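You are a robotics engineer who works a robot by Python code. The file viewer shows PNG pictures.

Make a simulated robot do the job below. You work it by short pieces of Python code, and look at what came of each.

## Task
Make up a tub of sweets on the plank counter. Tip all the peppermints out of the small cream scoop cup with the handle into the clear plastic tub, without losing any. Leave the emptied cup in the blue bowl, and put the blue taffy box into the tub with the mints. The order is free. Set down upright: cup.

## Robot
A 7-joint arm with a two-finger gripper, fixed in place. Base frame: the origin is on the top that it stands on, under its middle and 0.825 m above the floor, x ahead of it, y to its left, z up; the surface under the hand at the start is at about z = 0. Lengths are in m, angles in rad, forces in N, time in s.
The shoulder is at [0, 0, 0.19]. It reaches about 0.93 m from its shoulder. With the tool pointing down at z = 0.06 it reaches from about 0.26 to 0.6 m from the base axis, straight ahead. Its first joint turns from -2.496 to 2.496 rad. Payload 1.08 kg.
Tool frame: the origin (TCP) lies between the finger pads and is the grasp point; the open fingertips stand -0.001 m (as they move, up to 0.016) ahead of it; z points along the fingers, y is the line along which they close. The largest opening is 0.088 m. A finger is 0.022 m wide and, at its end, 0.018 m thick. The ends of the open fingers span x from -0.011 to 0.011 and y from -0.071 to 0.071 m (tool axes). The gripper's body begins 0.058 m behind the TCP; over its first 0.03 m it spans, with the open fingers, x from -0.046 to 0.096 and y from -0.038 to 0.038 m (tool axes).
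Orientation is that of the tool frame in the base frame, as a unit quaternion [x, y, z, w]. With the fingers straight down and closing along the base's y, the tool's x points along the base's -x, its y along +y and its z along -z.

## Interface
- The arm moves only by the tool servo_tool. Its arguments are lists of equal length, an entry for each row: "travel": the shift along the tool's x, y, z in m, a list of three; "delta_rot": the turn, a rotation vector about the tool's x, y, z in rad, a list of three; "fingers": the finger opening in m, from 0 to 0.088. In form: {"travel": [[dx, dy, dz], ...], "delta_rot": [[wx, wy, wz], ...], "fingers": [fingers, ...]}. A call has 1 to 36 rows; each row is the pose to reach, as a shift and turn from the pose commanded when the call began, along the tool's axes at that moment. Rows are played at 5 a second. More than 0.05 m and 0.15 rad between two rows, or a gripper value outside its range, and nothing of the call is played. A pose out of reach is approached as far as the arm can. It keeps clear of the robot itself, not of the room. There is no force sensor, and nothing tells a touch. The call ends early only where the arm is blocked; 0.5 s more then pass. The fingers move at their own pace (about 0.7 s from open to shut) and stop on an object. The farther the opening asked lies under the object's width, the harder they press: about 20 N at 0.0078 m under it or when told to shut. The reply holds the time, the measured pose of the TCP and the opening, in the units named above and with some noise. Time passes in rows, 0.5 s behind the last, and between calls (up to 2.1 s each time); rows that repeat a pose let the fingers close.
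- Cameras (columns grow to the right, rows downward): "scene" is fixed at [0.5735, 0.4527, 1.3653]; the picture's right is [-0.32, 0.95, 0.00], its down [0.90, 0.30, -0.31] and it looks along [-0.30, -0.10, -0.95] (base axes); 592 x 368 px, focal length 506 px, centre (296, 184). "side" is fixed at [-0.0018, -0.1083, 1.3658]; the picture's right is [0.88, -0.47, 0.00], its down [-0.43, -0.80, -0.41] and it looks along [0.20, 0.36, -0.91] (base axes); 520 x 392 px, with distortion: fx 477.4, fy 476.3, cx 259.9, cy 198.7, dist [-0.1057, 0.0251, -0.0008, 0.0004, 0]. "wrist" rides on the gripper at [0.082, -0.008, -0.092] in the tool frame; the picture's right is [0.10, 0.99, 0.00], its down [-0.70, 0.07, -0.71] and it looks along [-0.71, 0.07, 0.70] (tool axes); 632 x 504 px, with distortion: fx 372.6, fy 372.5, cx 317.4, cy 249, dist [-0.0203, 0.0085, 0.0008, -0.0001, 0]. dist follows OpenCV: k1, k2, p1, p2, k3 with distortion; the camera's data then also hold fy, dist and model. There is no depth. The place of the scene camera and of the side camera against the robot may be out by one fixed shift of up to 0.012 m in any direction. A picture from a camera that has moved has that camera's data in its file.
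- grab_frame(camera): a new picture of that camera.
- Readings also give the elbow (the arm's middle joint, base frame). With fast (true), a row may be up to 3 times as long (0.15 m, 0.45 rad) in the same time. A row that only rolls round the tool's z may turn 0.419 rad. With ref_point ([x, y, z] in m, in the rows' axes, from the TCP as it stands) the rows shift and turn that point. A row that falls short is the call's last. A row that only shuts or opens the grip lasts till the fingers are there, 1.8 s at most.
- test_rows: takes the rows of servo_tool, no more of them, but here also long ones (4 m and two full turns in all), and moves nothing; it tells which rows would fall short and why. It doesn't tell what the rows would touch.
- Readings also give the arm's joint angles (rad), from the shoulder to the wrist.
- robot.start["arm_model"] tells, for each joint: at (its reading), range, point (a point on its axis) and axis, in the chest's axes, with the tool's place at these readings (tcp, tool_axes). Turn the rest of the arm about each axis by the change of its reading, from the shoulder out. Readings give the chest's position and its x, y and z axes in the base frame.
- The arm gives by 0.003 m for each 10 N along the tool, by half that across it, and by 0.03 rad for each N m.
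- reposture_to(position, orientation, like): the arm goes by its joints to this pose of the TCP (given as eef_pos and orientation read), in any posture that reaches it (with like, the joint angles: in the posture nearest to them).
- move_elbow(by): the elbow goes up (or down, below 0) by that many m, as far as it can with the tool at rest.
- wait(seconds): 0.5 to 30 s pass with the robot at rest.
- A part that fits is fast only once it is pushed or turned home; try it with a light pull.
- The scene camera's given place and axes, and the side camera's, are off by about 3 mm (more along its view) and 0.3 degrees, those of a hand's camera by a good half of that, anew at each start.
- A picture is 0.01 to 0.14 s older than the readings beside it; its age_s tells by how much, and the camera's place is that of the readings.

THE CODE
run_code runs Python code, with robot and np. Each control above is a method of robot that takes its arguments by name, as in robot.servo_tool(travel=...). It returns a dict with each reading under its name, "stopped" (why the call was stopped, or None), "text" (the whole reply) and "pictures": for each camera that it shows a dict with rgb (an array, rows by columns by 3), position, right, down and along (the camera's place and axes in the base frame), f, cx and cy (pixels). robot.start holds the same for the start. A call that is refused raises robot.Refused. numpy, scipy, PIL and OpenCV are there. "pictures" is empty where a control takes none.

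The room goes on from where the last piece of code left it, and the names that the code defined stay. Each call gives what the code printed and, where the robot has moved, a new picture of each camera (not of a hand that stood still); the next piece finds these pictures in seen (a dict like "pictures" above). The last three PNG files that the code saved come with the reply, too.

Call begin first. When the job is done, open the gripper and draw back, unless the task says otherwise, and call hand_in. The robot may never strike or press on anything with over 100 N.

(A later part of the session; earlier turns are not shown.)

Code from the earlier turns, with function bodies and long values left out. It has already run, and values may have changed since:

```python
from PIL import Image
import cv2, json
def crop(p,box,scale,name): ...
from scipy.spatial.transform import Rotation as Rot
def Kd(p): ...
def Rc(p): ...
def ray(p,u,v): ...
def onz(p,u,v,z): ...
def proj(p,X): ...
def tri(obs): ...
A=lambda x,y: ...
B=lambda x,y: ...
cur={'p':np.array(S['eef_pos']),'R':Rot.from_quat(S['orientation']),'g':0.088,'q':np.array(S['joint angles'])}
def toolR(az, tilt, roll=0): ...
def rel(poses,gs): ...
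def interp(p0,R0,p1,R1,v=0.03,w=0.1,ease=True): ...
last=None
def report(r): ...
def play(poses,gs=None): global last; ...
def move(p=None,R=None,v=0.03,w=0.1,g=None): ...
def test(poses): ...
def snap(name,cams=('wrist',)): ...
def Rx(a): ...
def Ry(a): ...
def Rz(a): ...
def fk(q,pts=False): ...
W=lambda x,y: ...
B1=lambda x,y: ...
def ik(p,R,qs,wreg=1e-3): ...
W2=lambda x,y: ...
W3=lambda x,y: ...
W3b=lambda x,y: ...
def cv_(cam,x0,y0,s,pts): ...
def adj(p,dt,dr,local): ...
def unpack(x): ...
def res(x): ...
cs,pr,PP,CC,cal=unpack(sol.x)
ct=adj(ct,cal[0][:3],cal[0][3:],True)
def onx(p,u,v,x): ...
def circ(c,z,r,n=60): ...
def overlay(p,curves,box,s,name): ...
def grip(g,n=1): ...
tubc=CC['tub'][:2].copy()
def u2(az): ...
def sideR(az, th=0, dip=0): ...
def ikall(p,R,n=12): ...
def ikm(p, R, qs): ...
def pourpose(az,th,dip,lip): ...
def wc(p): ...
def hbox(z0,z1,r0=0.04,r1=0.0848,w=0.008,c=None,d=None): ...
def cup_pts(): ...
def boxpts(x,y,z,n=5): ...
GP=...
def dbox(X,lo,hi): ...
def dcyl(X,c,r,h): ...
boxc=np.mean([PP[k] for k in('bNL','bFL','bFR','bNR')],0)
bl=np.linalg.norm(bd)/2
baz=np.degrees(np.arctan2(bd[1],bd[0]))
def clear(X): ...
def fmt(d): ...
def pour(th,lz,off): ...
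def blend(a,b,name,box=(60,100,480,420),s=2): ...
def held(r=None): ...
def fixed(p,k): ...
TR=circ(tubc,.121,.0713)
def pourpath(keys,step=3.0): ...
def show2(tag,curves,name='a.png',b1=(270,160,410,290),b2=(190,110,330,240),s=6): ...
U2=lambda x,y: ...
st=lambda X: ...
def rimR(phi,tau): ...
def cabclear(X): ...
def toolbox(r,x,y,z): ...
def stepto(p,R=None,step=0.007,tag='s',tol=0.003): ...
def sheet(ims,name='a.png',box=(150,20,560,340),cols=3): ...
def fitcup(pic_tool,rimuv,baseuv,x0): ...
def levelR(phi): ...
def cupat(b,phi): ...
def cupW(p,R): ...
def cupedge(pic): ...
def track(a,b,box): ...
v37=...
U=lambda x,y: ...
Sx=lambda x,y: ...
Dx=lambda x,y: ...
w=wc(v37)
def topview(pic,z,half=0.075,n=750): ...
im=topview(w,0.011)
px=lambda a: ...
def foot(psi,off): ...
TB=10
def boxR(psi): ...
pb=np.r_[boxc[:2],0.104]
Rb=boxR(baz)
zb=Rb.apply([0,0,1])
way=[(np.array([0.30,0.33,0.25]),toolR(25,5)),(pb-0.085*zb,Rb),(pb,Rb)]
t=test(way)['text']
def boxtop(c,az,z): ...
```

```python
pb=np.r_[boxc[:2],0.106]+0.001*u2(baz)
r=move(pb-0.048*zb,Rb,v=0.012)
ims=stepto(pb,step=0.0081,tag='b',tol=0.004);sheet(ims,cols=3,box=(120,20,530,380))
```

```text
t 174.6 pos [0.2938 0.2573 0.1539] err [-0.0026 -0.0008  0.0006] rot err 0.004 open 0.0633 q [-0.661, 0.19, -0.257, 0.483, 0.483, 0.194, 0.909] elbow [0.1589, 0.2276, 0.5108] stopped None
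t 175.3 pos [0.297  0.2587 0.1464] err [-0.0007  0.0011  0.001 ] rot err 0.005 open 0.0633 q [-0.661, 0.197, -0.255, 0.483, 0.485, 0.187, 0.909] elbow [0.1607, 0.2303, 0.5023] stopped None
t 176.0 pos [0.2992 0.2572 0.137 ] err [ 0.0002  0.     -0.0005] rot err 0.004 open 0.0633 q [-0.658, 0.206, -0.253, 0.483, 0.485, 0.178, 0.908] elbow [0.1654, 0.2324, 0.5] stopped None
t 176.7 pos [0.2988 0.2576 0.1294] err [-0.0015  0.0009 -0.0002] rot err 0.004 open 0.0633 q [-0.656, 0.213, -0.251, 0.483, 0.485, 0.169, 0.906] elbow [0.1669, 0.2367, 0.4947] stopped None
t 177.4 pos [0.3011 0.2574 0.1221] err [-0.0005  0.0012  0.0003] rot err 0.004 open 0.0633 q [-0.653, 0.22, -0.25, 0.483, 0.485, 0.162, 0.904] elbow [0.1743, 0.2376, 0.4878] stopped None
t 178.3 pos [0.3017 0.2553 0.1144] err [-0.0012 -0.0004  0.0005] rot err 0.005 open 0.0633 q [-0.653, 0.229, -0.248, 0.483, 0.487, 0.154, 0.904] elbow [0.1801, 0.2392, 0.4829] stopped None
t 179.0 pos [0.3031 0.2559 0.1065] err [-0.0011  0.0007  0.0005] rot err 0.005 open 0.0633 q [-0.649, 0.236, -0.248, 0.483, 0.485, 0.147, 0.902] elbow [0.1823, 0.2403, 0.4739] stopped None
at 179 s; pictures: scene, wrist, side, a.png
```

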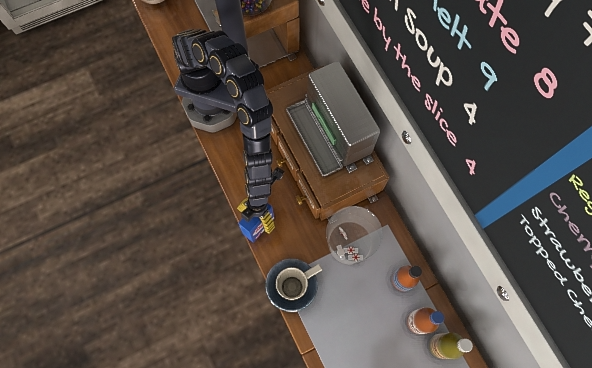

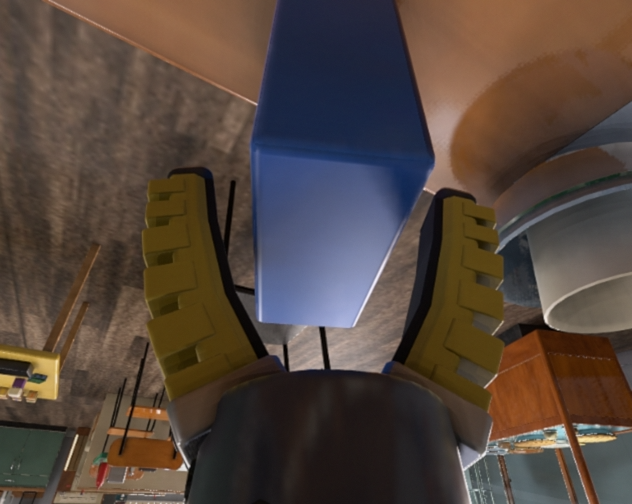

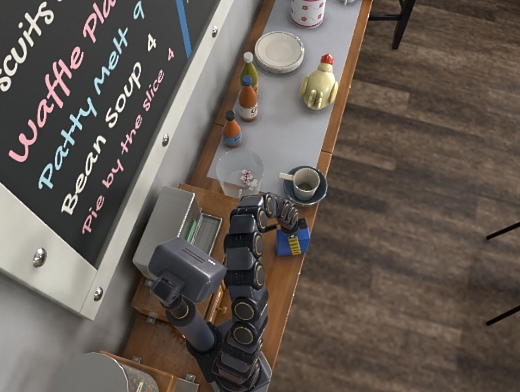

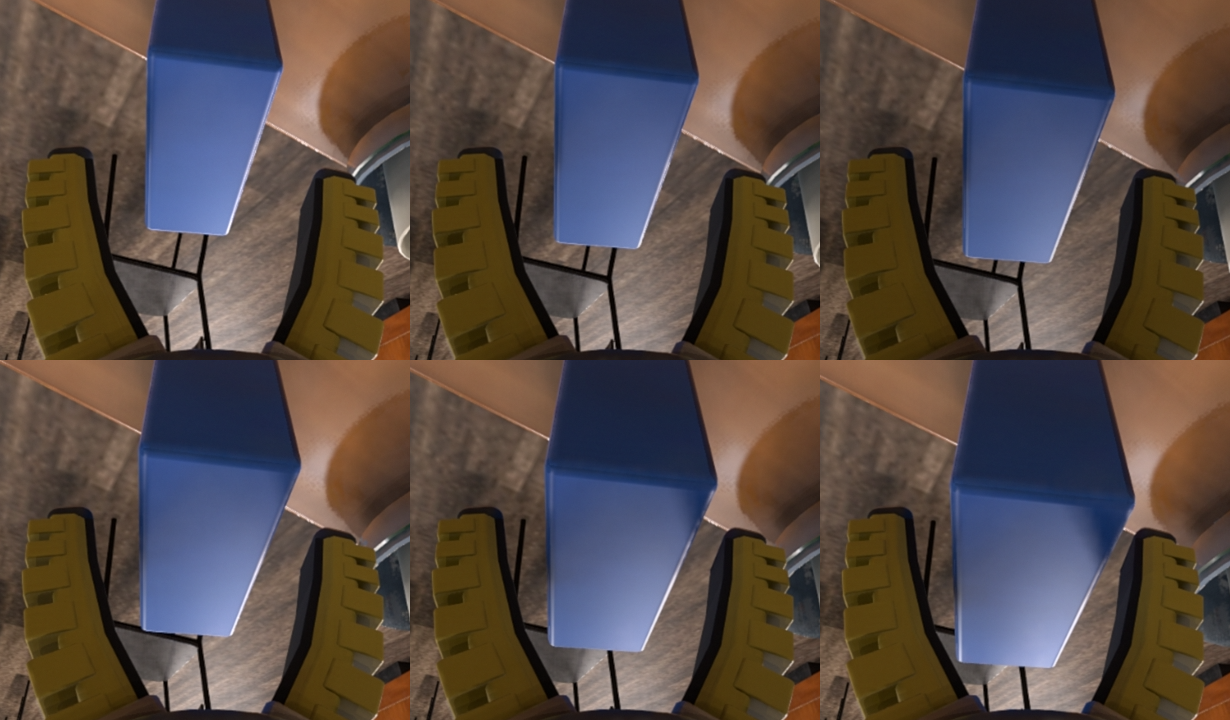

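```python
def boxintool(uvs,h):
    # corners of the top face, at height h above the TCP along the box's own up
    upt=Rb.inv().apply([0,0,1]);o=np.array(ct['position']);out=[]
    for u,v in uvs:
        r_=ray(ct,u,v);out.append(o+r_*(h-o@upt)/(r_@upt))
    return np.array(out)
X=boxintool([(251,146),(434,165),(256,322),(355,327)],0.1227-0.106);print(X,X.mean(0))
if abs(X.mean(0)[1])<0.002:
    play([(cur['p'],cur['R'])]*5,[0.052,0.045,0.040,0.035,0.029]);grip(0.029,2)
    v39=snap('v39');r39=last
    r=move(cur['p']+[0,0,0.015],v=0.005)
    v40=snap('v40',('wrist','scene','side'))
    blend(v39,v40,'a.png',box=(120,0,530,380),s=2)
```

```text
[[ 0.0385 -0.0206 -0.0238]
 [ 0.038   0.0188 -0.0237]
 [-0.0503 -0.0225 -0.0081]
 [-0.0496  0.0179 -0.0082]] [-0.0058 -0.0016 -0.0159]
t 180.3 pos [0.3031 0.2556 0.1067] err [-0.0011  0.0004  0.0007] rot err 0.004 open 0.0373 q [-0.648, 0.236, -0.248, 0.483, 0.485, 0.147, 0.902] elbow [0.1823, 0.2403, 0.4739] stopped None
t 180.8 pos [0.3031 0.2556 0.1067] err [-0.0011  0.0004  0.0007] rot err 0.004 open 0.0373 q [-0.649, 0.236, -0.248, 0.483, 0.485, 0.147, 0.902] elbow [0.1823, 0.2403, 0.4739] stopped None
t 182.0 pos [0.3038 0.255  0.12  ] err [-0.0004 -0.0002 -0.001 ] rot err 0.004 open 0.0373 q [-0.648, 0.223, -0.25, 0.483, 0.483, 0.161, 0.901] elbow [0.1776, 0.2364, 0.4856] stopped None
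at 182 s; pictures: scene, wrist, side, a.png
```

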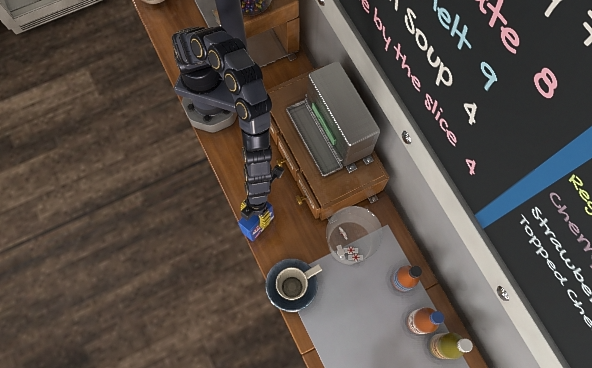

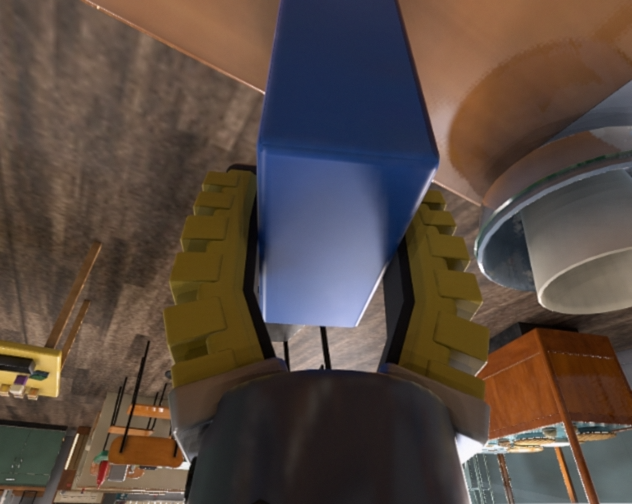

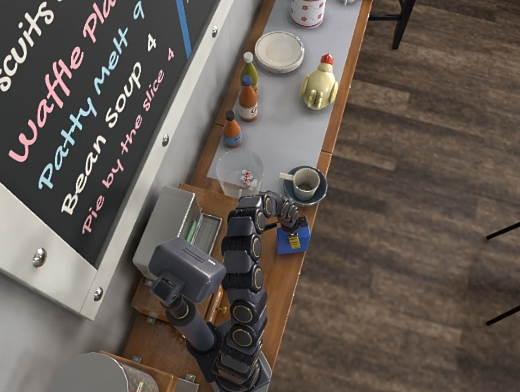

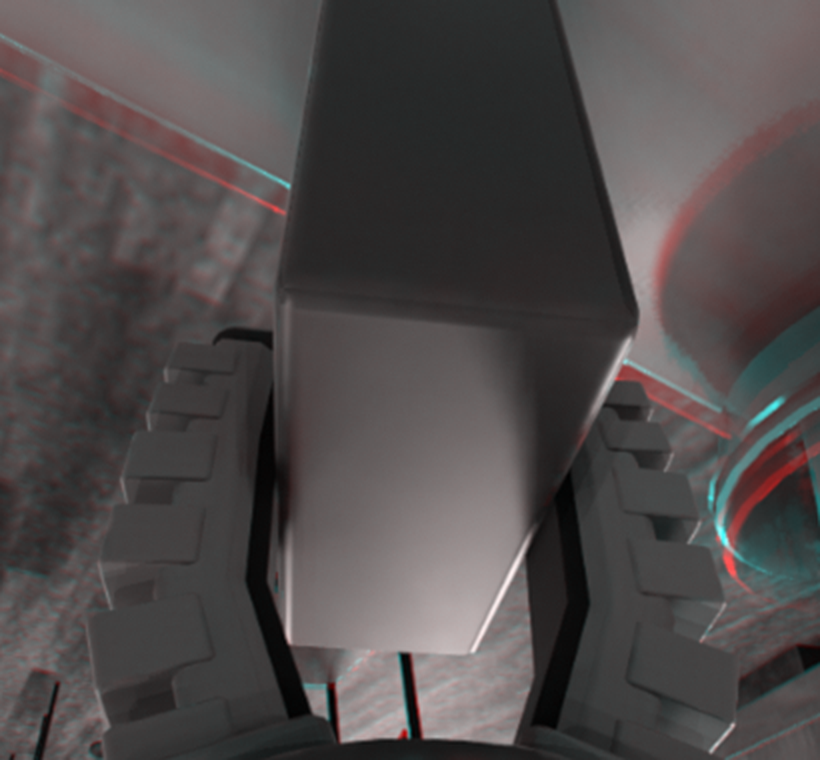

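```python
bb_t=Rb.inv().apply(0.002*u2(baz)+[0,0,-0.106])
def boxat(psi,off,z,along=0.0):
    R=boxR(psi);return np.r_[tubc,z]+off*u2(psi+90)+along*u2(psi)-R.apply(bb_t),R
def boxW(p,R):
    b=p+R.apply(bb_t);a=R.apply(Rb.inv().apply(u2(baz)));az=np.degrees(np.arctan2(a[1],a[0]))
    return np.vstack([boxtop(b,az,b[2]+h) for h in np.linspace(0,.1227,13)])
way=[(np.array([0.29,0.28,0.255]),Rb),boxat(20,0.012,0.148),boxat(20,0.012,0.075)]
t=test(way+[boxat(20,0.012,0.02),boxat(78,0.012,0.02),boxat(78,0.012,0.002)])['text'];print(t)
prev=(cur['p'],cur['R'])
for p,R in way:
    L=interp(*prev,p,R);prev=(p,R)
    cl=[clear(boxW(*a)) for a in L];gl=[clear(a[0]+a[1].apply(GP)) for a in L]
    print('box',fmt({k:min(c_[k] for c_ in cl) for k in cl[0] if k!='box'}),'| grip',fmt({k:min(c_[k] for c_ in gl) for k in cl[0] if k!='box'}))
if t.startswith('every'):
    for p,R in way[:2]: r=move(p,R,v=0.022,w=0.07)
    v41=snap('v41',('wrist','scene','side'))
    X=boxW(np.array(last['eef_pos']),Rot.from_quat(last['orientation']))
    show2('v41',[TR,X[:5],X[-5:]],b1=(300,160,410,280),b2=(190,105,300,225),s=7)
    blend(v40,v41,'b.png',box=(120,0,530,380),s=2)
```

```text
every row is in reach
box cab 59 bowl 88 tub 126 | grip cab 51 bowl 104 straw 116
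box cab 18 tub 27 bottle 88 | grip straw 52 wall 86 cab 113
box tub 13 cab 51 bottle 88 | grip straw 45 tub 52 cab 82
t 184.5 pos [0.2896 0.2803 0.2543] err [-0.0004  0.0003 -0.0007] rot err 0.004 open 0.0373 q [-0.611, 0.126, -0.302, 0.421, 0.473, 0.333, 0.972] elbow [0.1177, 0.2167, 0.5703] stopped None
t 188.4 pos [0.2592 0.5185 0.2556] err [-0.0021  0.0011  0.0016] rot err 0.004 open 0.0373 q [-0.611, 0.403, -0.349, 0.009, 0.087, 0.571, 0.956] elbow [0.1737, 0.3212, 0.4634] stopped None
at 188 s; pictures: scene, wrist, side, a.png, b.png
```

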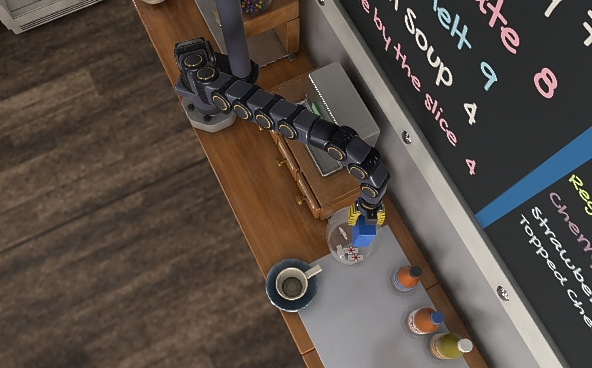

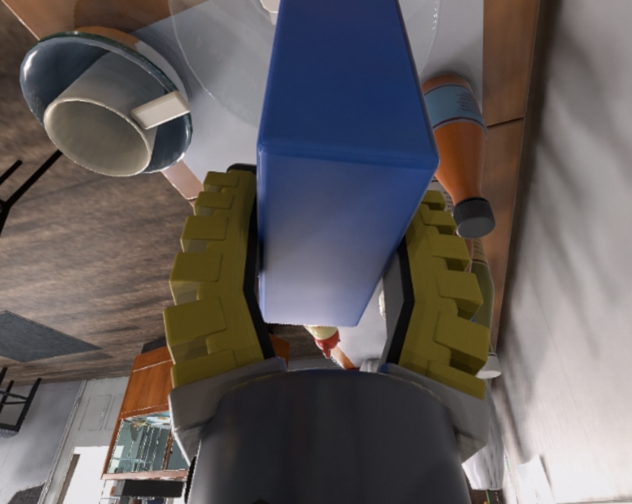

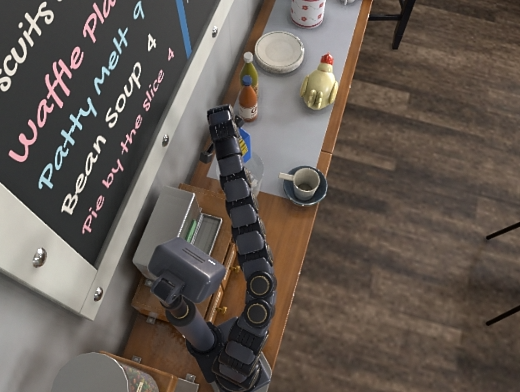

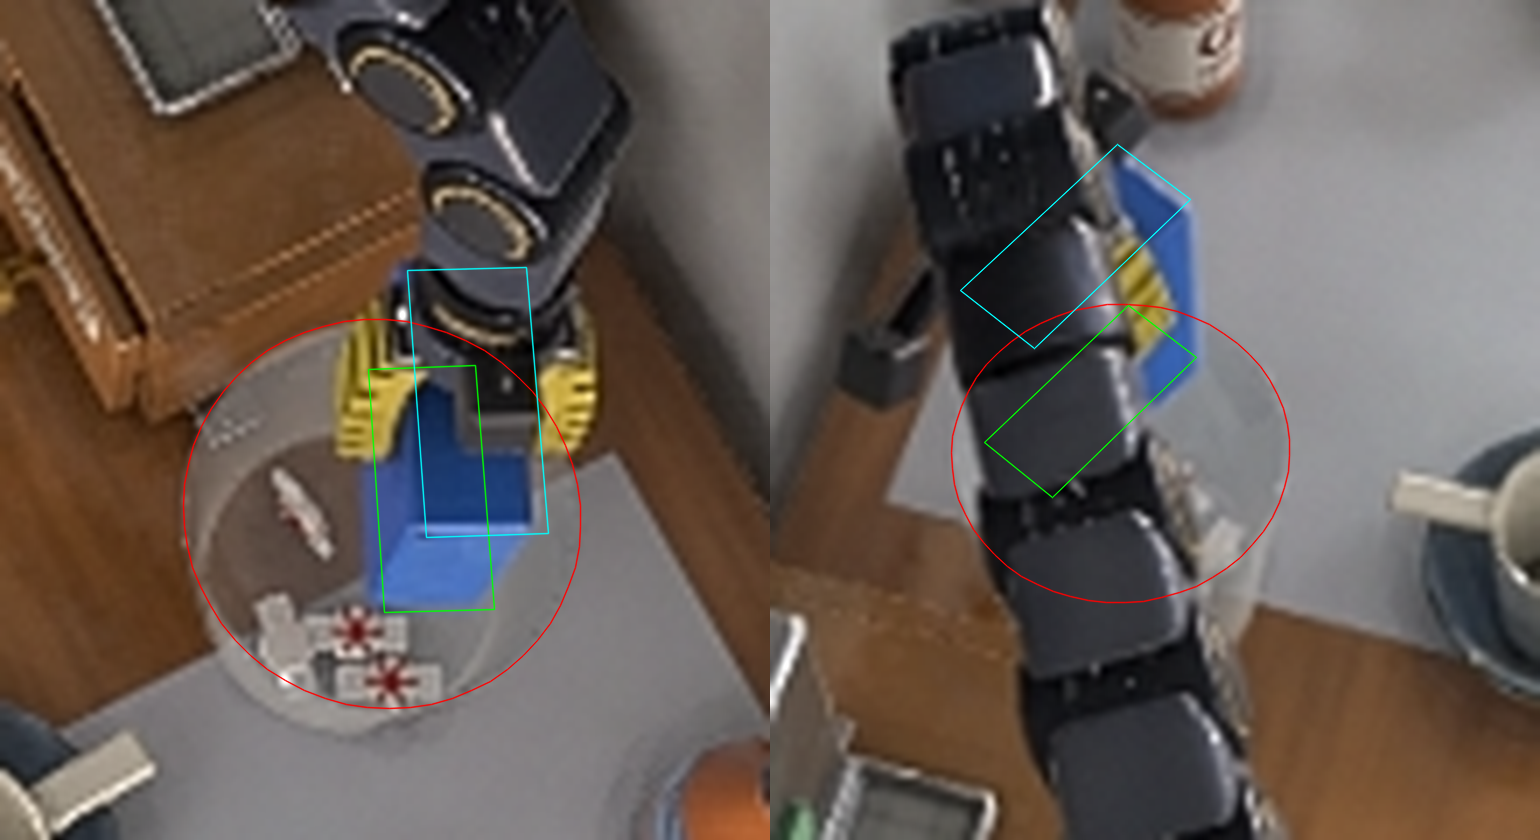

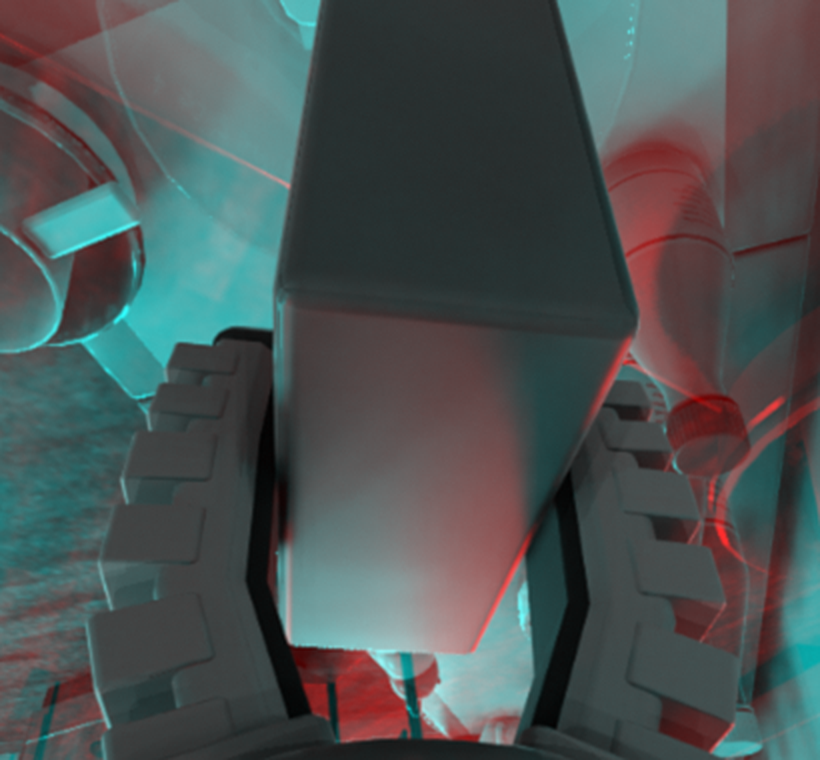

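```python
Sx=lambda x,y:(cs['sc'],300+x/7-.5,160+y/7-.5);Dx=lambda x,y:(cs['sd'],190+(x-770)/7-.5,105+y/7-.5)
Xc=boxW(cur['p'],cur['R'])
for nm,a,b,pred in [('bot -n',(370,602),(1195,378),Xc[1]),('top -n',(413,527),(1190,205),Xc[-4]),('top +n',(530,525),(1120,152),Xc[-5])]:
    X,e=tri([Sx(*a),Dx(*b)]);print(nm,X,e,'diff along,n,z',np.round([(X-pred)@u2(20),(X-pred)@u2(110),(X-pred)[2]],4))
q=cur['q'];prev=(cur['p'],cur['R'])
for p,R in [boxat(20,.012,.075),boxat(20,.012,.02),boxat(50,.012,.02),boxat(78,.012,.002)]:
    for pi,Ri in interp(*prev,p,R,0.03,0.2): q,e=ik(pi,Ri,q)
    prev=(p,R);P=fk(q,True)[2];print(np.round(q,2),fmt(clear(P[3:-1])))
r=move(*boxat(20,0.012,0.085),v=0.012)
v42=snap('v42',('wrist','scene','side'))
X=boxW(cur['p'],cur['R'])
show2('v42',[TR,X[:5],X[-5:]],b1=(300,160,410,280),b2=(190,105,300,225),s=7)
```

```text
bot -n [0.3056 0.5113 0.1433] [array([-0.,  0.]), array([-0., -0.])] diff along,n,z [-0.0062 -0.0017 -0.0047]
top -n [0.3074 0.5122 0.2752] [array([ 0.3, -0.2]), array([0.3, 0.1])] diff along,n,z [-0.0042 -0.0014  0.0045]
top +n [0.2951 0.5469 0.2744] [array([ 0.3, -0.1]), array([0.2, 0.1])] diff along,n,z [-0.0039 -0.003   0.0037]
[-0.52  0.44 -0.42  0.03  0.04  0.51  1.01] wall 145 straw 154 tub 179
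[-0.5   0.47 -0.44  0.04 -0.03  0.47  1.04] tub 127 cab 135 straw 137
[-0.34  0.47 -0.53  0.04  0.05  0.45  0.52] tub 127 cab 130 straw 137
[-0.25  0.49 -0.56  0.03  0.08  0.44 -0.  ] tub 110 cab 114 straw 138
t 190.4 pos [0.259  0.5178 0.1919] err [-0.0023  0.0004  0.0009] rot err 0.004 open 0.0373 q [-0.588, 0.41, -0.38, 0.061, 0.087, 0.49, 0.977] elbow [0.1708, 0.3247, 0.4361] stopped None
at 190 s; pictures: scene, wrist, side, a.png
```

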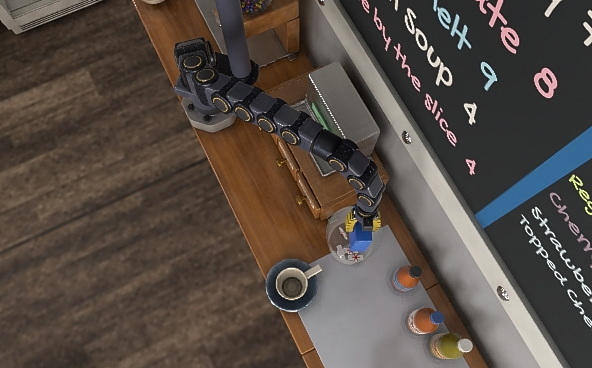

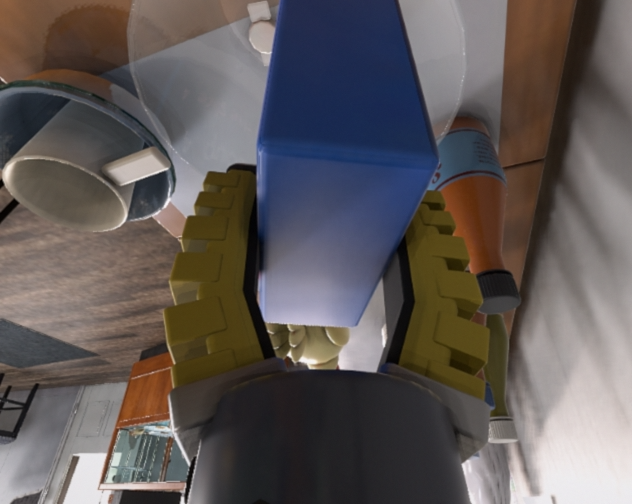

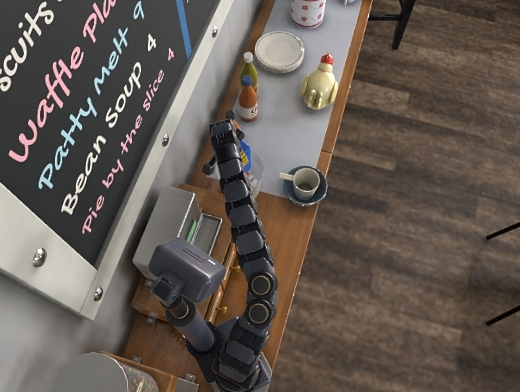

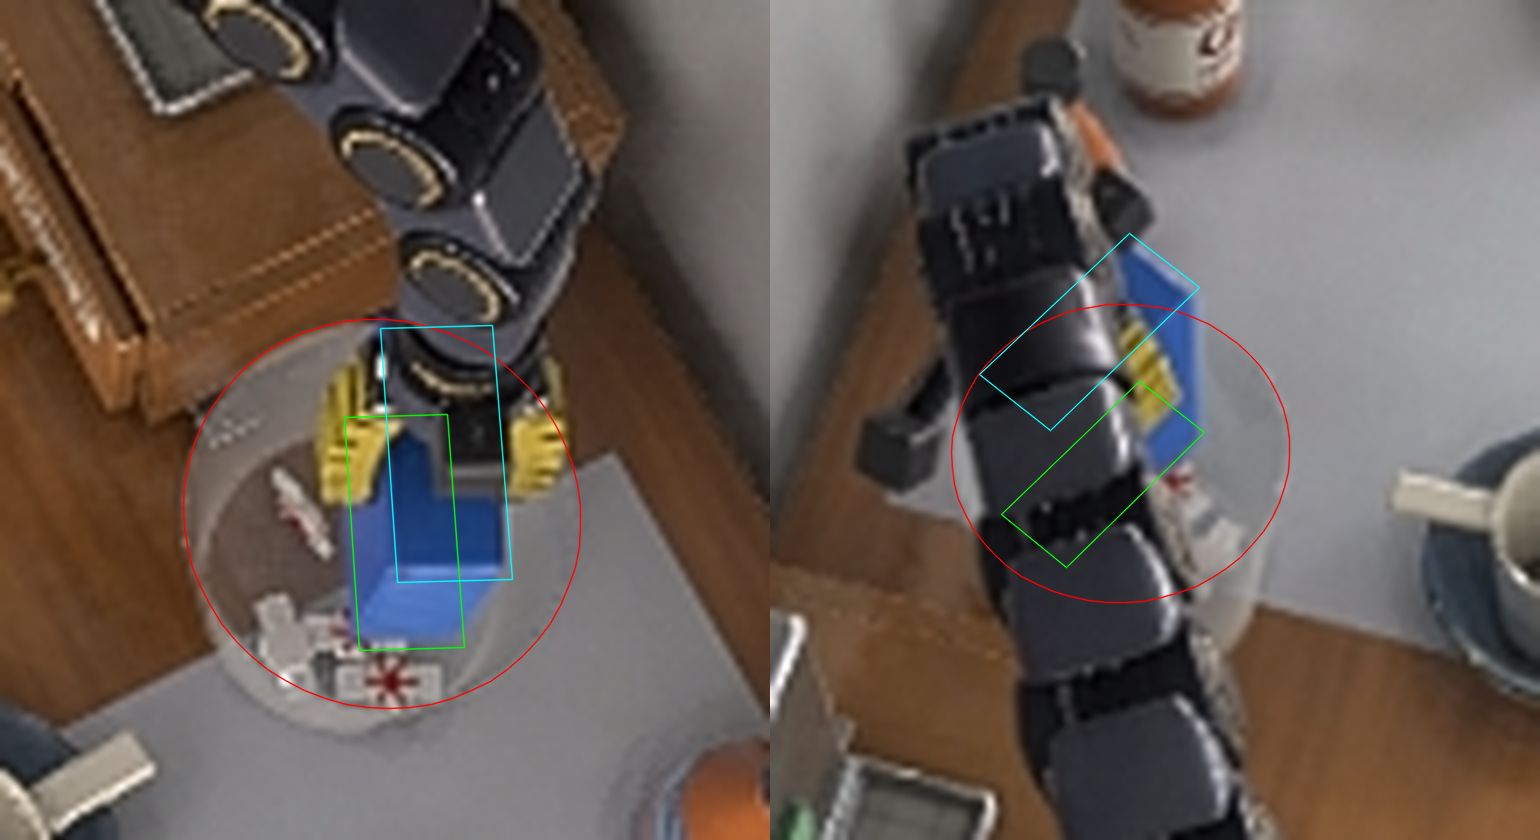

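```python
bb_t=Rb.inv().apply(-0.002*u2(baz)-0.002*u2(baz+90)+[0,0,-0.106])
r=move(*boxat(20,0.012,0.045),v=0.01)
p,R=boxat(20,0.012,0.020)
ims=stepto(p,step=0.0085,tag='c',tol=0.005)
v43=snap('v43',('wrist','scene','side'))
print(track(v42,v43,(300,135,400,185)))
X=boxW(cur['p'],cur['R'])
show2('v43',[TR,X[:5],X[-5:]],b1=(310,190,400,280),b2=(200,130,290,220),s=9)
```

```text
t 192.0 pos [0.2634 0.5219 0.1511] err [-0.001   0.0013  0.0001] rot err 0.003 open 0.0373 q [-0.604, 0.438, -0.375, 0.068, 0.026, 0.463, 0.993] elbow [0.1769, 0.333, 0.4094] stopped None
t 192.7 pos [0.2639 0.5205 0.1433] err [-0.0005 -0.0001  0.0006] rot err 0.002 open 0.0373 q [-0.604, 0.442, -0.375, 0.072, 0.019, 0.456, 0.997] elbow [0.1787, 0.3328, 0.4016] stopped None
t 193.6 pos [0.2635 0.5213 0.1345] err [-0.0009  0.0007  0.0002] rot err 0.004 open 0.0373 q [-0.607, 0.447, -0.375, 0.073, 0.007, 0.45, 1.002] elbow [0.1787, 0.333, 0.4002] stopped None
t 194.5 pos [0.2644 0.5227 0.1257] err [ 0.      0.0021 -0.0003] rot err 0.004 open 0.0373 q [-0.611, 0.452, -0.374, 0.075, -0.003, 0.443, 1.005] elbow [0.1803, 0.3332, 0.3934] stopped None
[-3.1 -0.3]
at 194 s; pictures: scene, wrist, side, a.png
```

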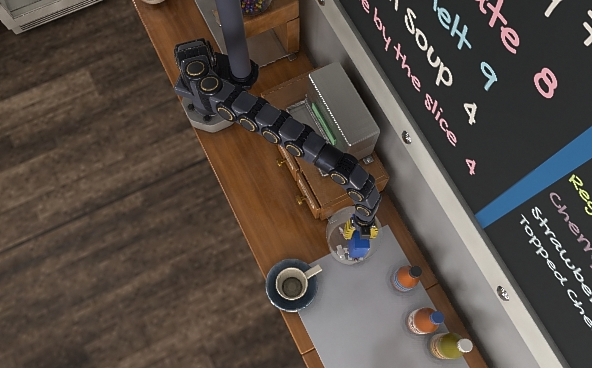

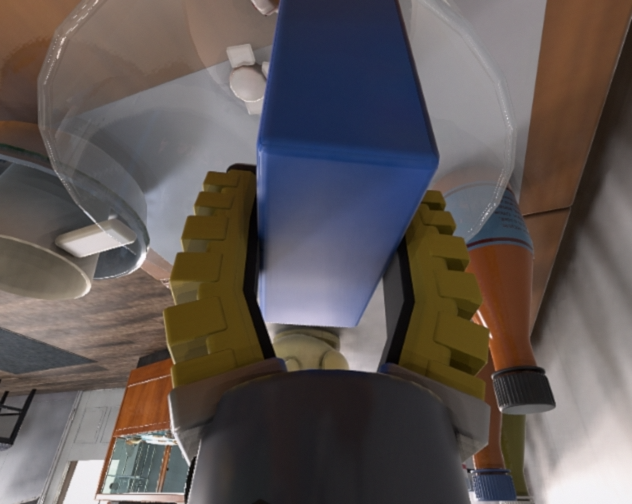

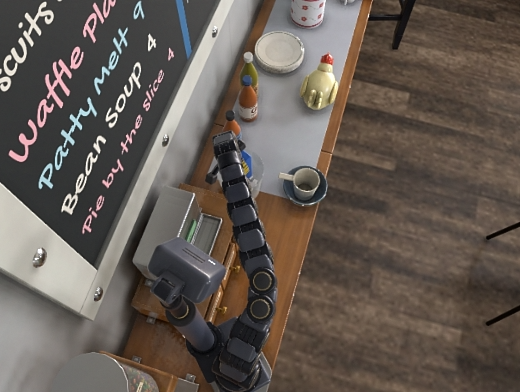

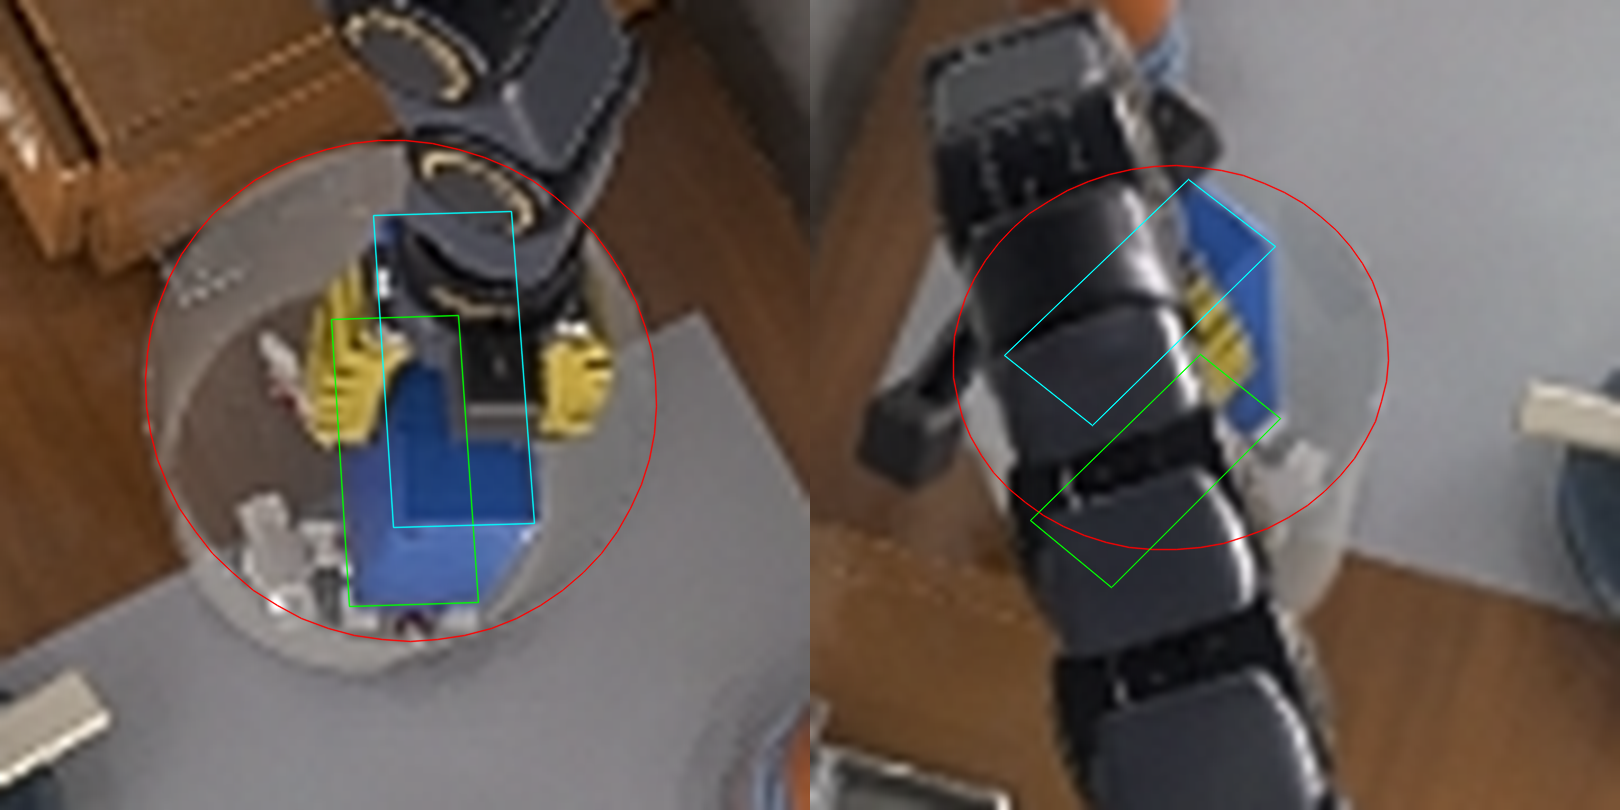

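```python
r=play([boxat(a,0.011,0.019,-0.001) for a in np.linspace(20,52,17)[1:]])
v44=snap('v44',('wrist','scene','side'))
X=boxW(cur['p'],cur['R'])
show2('v44',[TR,X[:5],X[-5:]],name='b.png',b1=(310,190,400,280),b2=(200,130,290,220),s=9)
r=play([boxat(a,0.011,0.019,-0.001) for a in np.linspace(52,80,15)[1:]])
v45=snap('v45',('wrist','scene','side'))
X=boxW(cur['p'],cur['R'])
show2('v45',[TR,X[:5],X[-5:]],b1=(310,190,400,280),b2=(200,130,290,220),s=9)
```

```text
t 198.2 pos [0.2566 0.5155 0.125 ] err [-0.001  -0.0001 -0.    ] rot err 0.007 open 0.0373 q [-0.4, 0.449, -0.492, 0.066, 0.11, 0.422, 0.452] elbow [0.188, 0.3118, 0.3913] stopped None
t 201.2 pos [0.2536 0.5106 0.1243] err [-0.001   0.0006 -0.0007] rot err 0.005 open 0.0368 q [-0.319, 0.45, -0.518, 0.063, 0.204, 0.419, -0.079] elbow [0.2015, 0.2986, 0.3894] stopped None
at 201 s; pictures: scene, wrist, side, b.png, a.png
```

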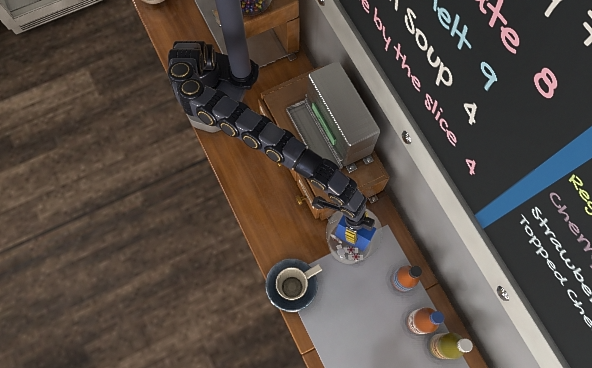

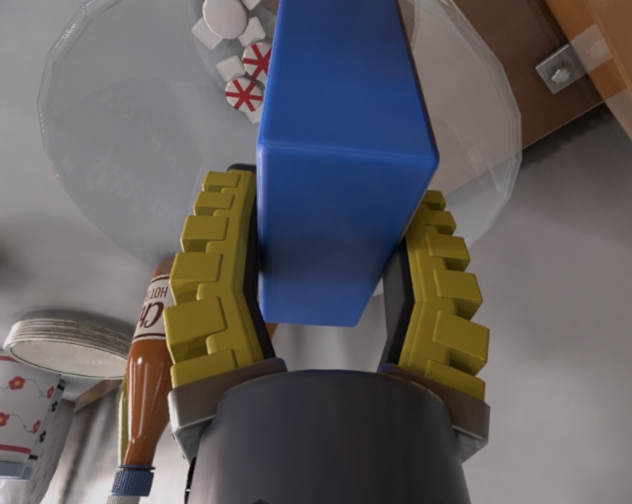

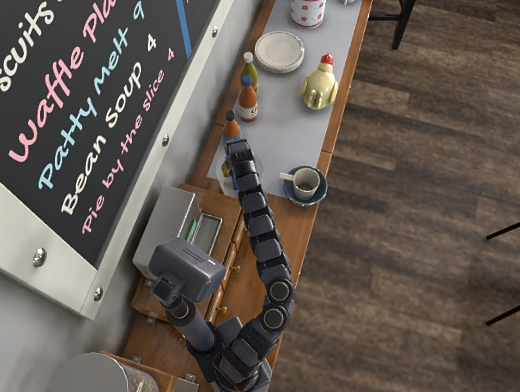

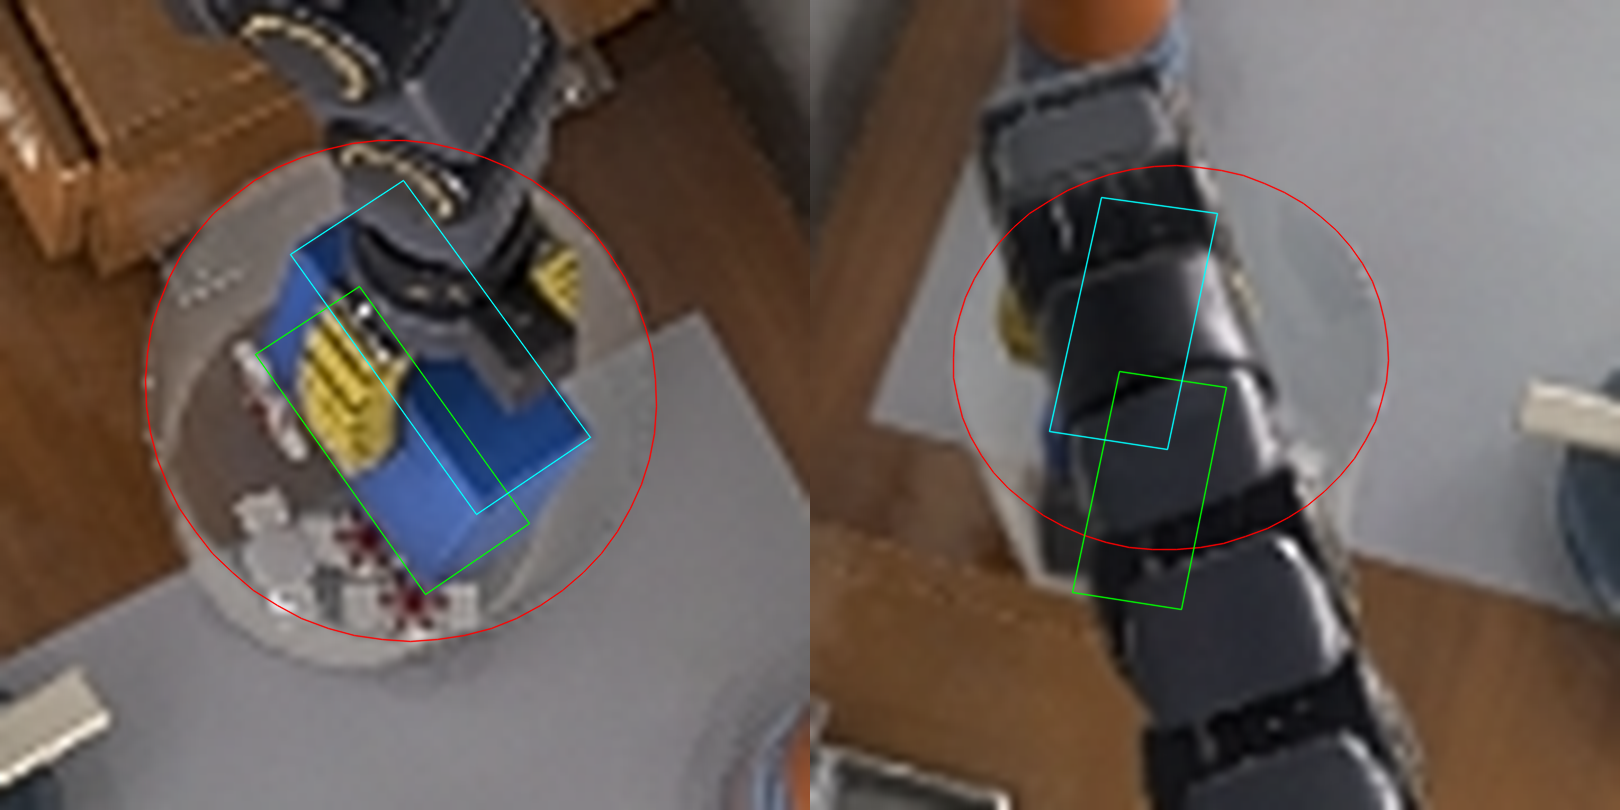

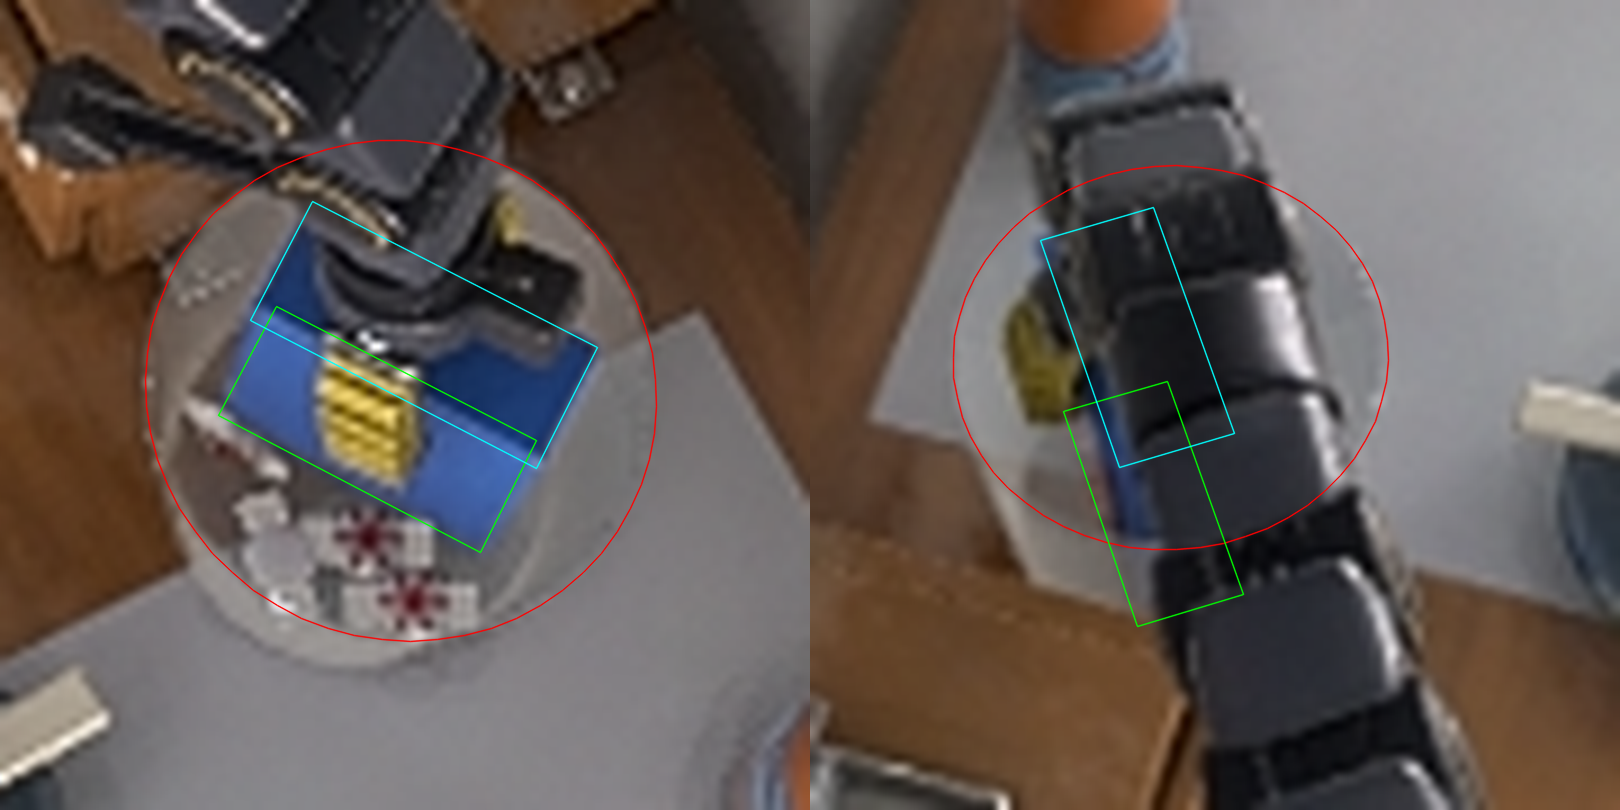

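```python
r=play([boxat(a,0.011,0.019,-0.001) for a in (82,84,86,87)]+[boxat(86,0.012,0.018,-0.001),boxat(85,0.012,0.016,-0.001)])
vref=snap('ref')
def boxpose(pic):
    # rows of the far edge and of the near top edge of the box in the wrist picture
    g=pic['rgb'].astype(float);b=cv2.GaussianBlur(g[...,2]-g[...,0],(0,0),0.8)
    a=-np.gradient(b[305:345,285:340].mean(1));i=np.argmax(a);w_=np.clip(a[i-2:i+3],0,None)
    a2=np.gradient(b[20:120,255:300].mean(0));
    l=[];
    for row in (15,140):
        a2=np.gradient(b[row-5:row+5,240:300].mean(0));j=np.argmax(a2);w2=np.clip(a2[j-2:j+3],0,None);l.append(240+(np.arange(j-2,j+3)*w2).sum()/w2.sum())
    return np.round([305+(np.arange(i-2,i+3)*w_).sum()/w_.sum()]+l,2)
e0=boxpose(vref);print(e0)
for z in (0.013,0.010,0.008,0.006,0.0045,0.003):
    r=play([boxat(85,0.012,z,-0.001)]*2);v=snap('low');e=boxpose(v)-e0;print(z,e)
    if np.abs(e).max()>0.8 or abs(r['eef_pos'][2]-cur['p'][2])>0.003: break
v46=snap('v46',('wrist','scene','side'))
X=boxW(cur['p'],cur['R'])
show2('v46',[TR],b1=(310,190,400,280),b2=(200,130,290,220),s=9)
```

```text
t 202.7 pos [0.2524 0.5091 0.1232] err [-0.001   0.0001  0.0012] rot err 0.007 open 0.0368 q [-0.291, 0.461, -0.531, 0.052, 0.194, 0.428, -0.168] elbow [0.205, 0.296, 0.3811] stopped None
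[324.8  276.95 256.2 ]
t 203.2 pos [0.2524 0.5109 0.1199] err [-0.001   0.0019  0.0009] rot err 0.01 open 0.0368 q [-0.293, 0.461, -0.531, 0.054, 0.19, 0.424, -0.168] elbow [0.2067, 0.2942, 0.377] stopped None
0.013 [ 0.   -0.04  0.  ]
t 203.9 pos [0.253  0.5092 0.1167] err [-0.0004  0.0002  0.0007] rot err 0.01 open 0.0368 q [-0.297, 0.463, -0.531, 0.056, 0.187, 0.421, -0.168] elbow [0.2055, 0.2925, 0.3785] stopped None
0.01 [ 0.   -0.09  0.  ]
t 204.4 pos [0.2522 0.5094 0.115 ] err [-0.0012  0.0004  0.001 ] rot err 0.01 open 0.0368 q [-0.297, 0.464, -0.529, 0.058, 0.185, 0.419, -0.168] elbow [0.2038, 0.2956, 0.3777] stopped None
0.008 [ 0.01 -0.08  0.  ]
t 204.9 pos [0.2525 0.509  0.1127] err [-0.0009 -0.      0.0007] rot err 0.01 open 0.0368 q [-0.298, 0.464, -0.529, 0.058, 0.183, 0.417, -0.168] elbow [0.2071, 0.2967, 0.3792] stopped None
0.006 [ 0.03 -0.08  0.  ]
t 205.4 pos [0.2536 0.509  0.111 ] err [ 0.0002 -0.      0.0005] rot err 0.01 open 0.0368 q [-0.3, 0.466, -0.529, 0.059, 0.18, 0.415, -0.168] elbow [0.2067, 0.2983, 0.3752] stopped None
0.0045 [-0.56 -0.07  0.  ]
t 205.9 pos [0.2538 0.5092 0.1106] err [0.0004 0.0002 0.0016] rot err 0.008 open 0.0373 q [-0.305, 0.466, -0.525, 0.059, 0.176, 0.415, -0.169] elbow [0.2067, 0.2983, 0.3752] stopped None
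0.003 [ 0.   -0.06  0.  ]
at 206 s; pictures: scene, wrist, side, a.png
```

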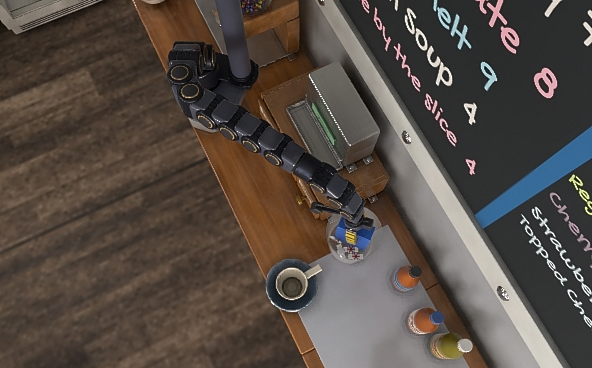

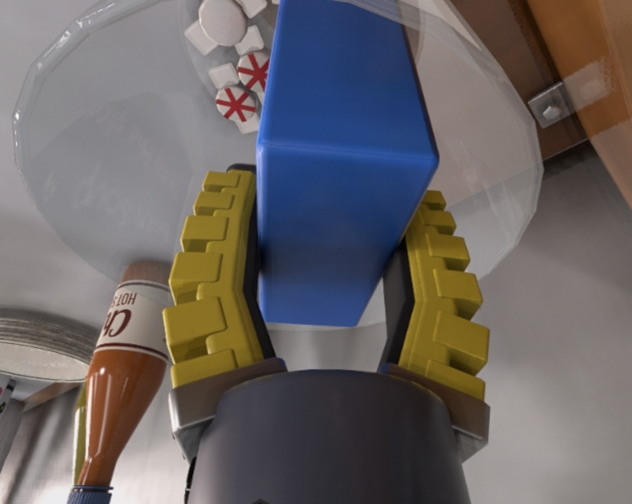

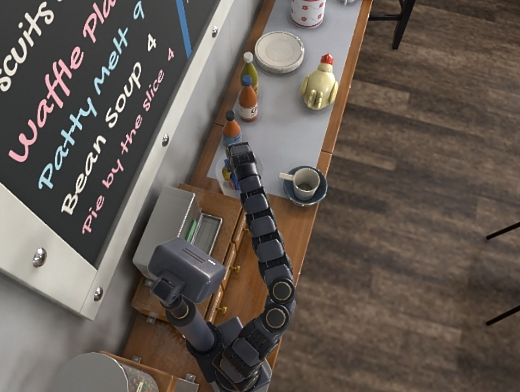

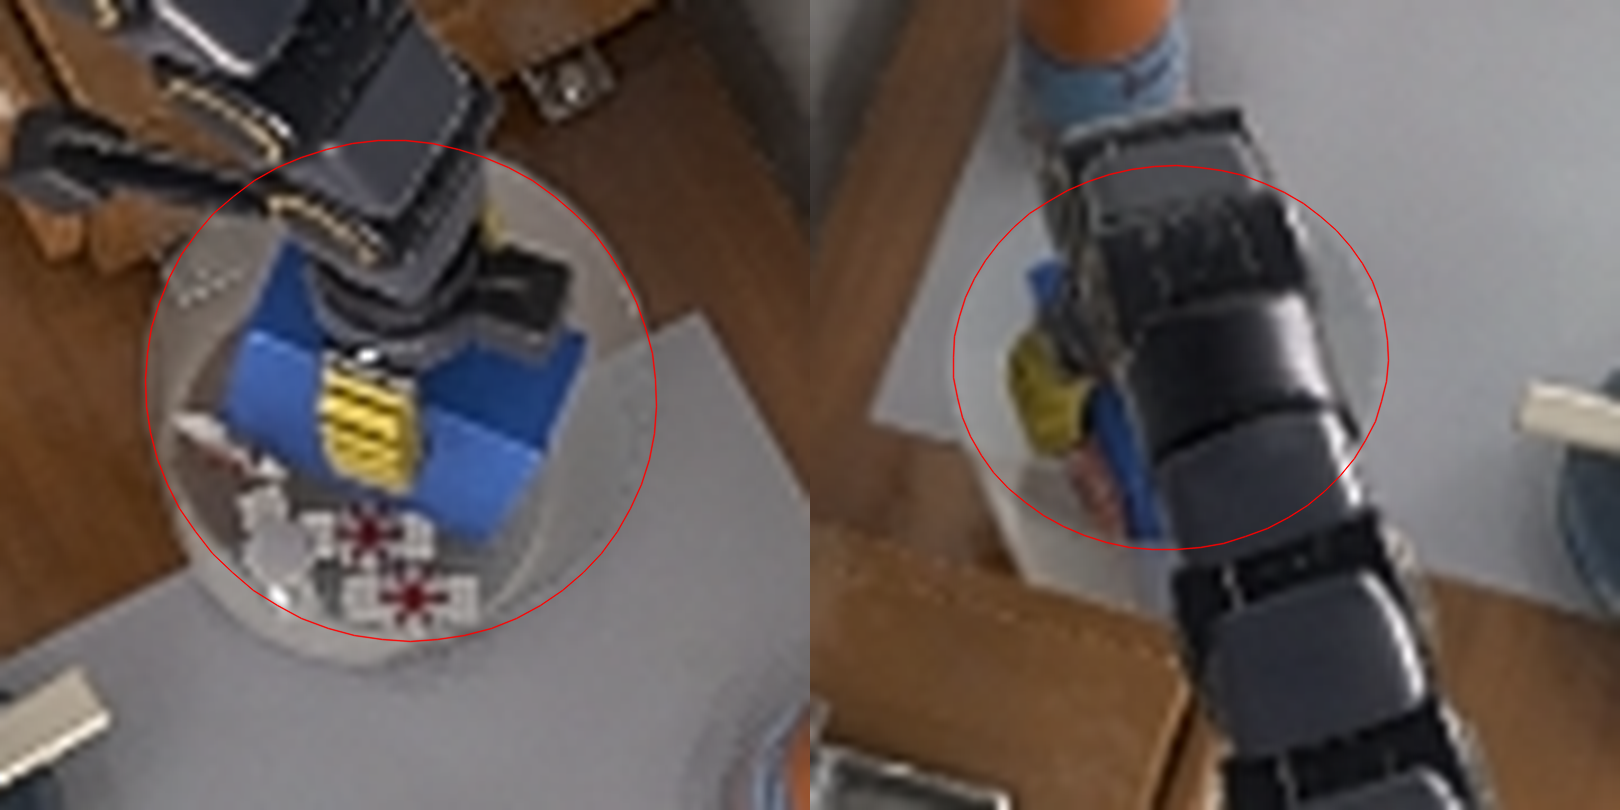

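```python
play([(cur['p'],cur['R'])]*4,[0.034,0.039,0.044,0.049]);grip(0.049,1)
v47=snap('v47')
ims=[v47['rgb']]+stepto(cur['p']+[0,0,0.039],step=0.0131,tag='d',tol=0.005)
sheet(ims,cols=2,box=(120,0,560,380))
r=move(cur['p']+[0,-0.01,0.06],v=0.02)
v48=snap('v48',('wrist','scene','side'))
```

```text
t 207.3 pos [0.2531 0.5089 0.1095] err [-0.0003 -0.0001  0.0005] rot err 0.006 open 0.051 q [-0.302, 0.468, -0.527, 0.059, 0.178, 0.415, -0.169] elbow [0.2049, 0.2968, 0.3758] stopped None
t 207.6 pos [0.2531 0.509  0.1095] err [-0.0003 -0.      0.0005] rot err 0.006 open 0.051 q [-0.302, 0.468, -0.527, 0.059, 0.178, 0.415, -0.169] elbow [0.2049, 0.2968, 0.3758] stopped None
t 208.4 pos [0.2521 0.509  0.1234] err [-0.0013 -0.      0.0014] rot err 0.007 open 0.051 q [-0.29, 0.459, -0.532, 0.052, 0.195, 0.428, -0.168] elbow [0.208, 0.2949, 0.3794] stopped None
t 209.1 pos [0.2538 0.5091 0.1358] err [0.0004 0.0001 0.0008] rot err 0.006 open 0.051 q [-0.283, 0.456, -0.532, 0.044, 0.209, 0.442, -0.166] elbow [0.2056, 0.2937, 0.3882] stopped None
t 210.0 pos [0.2525 0.509  0.1479] err [-0.0009 -0.     -0.0001] rot err 0.006 open 0.051 q [-0.276, 0.45, -0.534, 0.035, 0.222, 0.456, -0.164] elbow [0.2063, 0.2937, 0.3943] stopped None
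t 211.3 pos [0.2526 0.4995 0.208 ] err [-0.0008  0.0005 -0.    ] rot err 0.006 open 0.051 q [-0.264, 0.38, -0.522, 0.044, 0.401, 0.48, -0.208] elbow [0.1994, 0.2815, 0.4425] stopped None
at 211 s; pictures: scene, wrist, side, a.png
```

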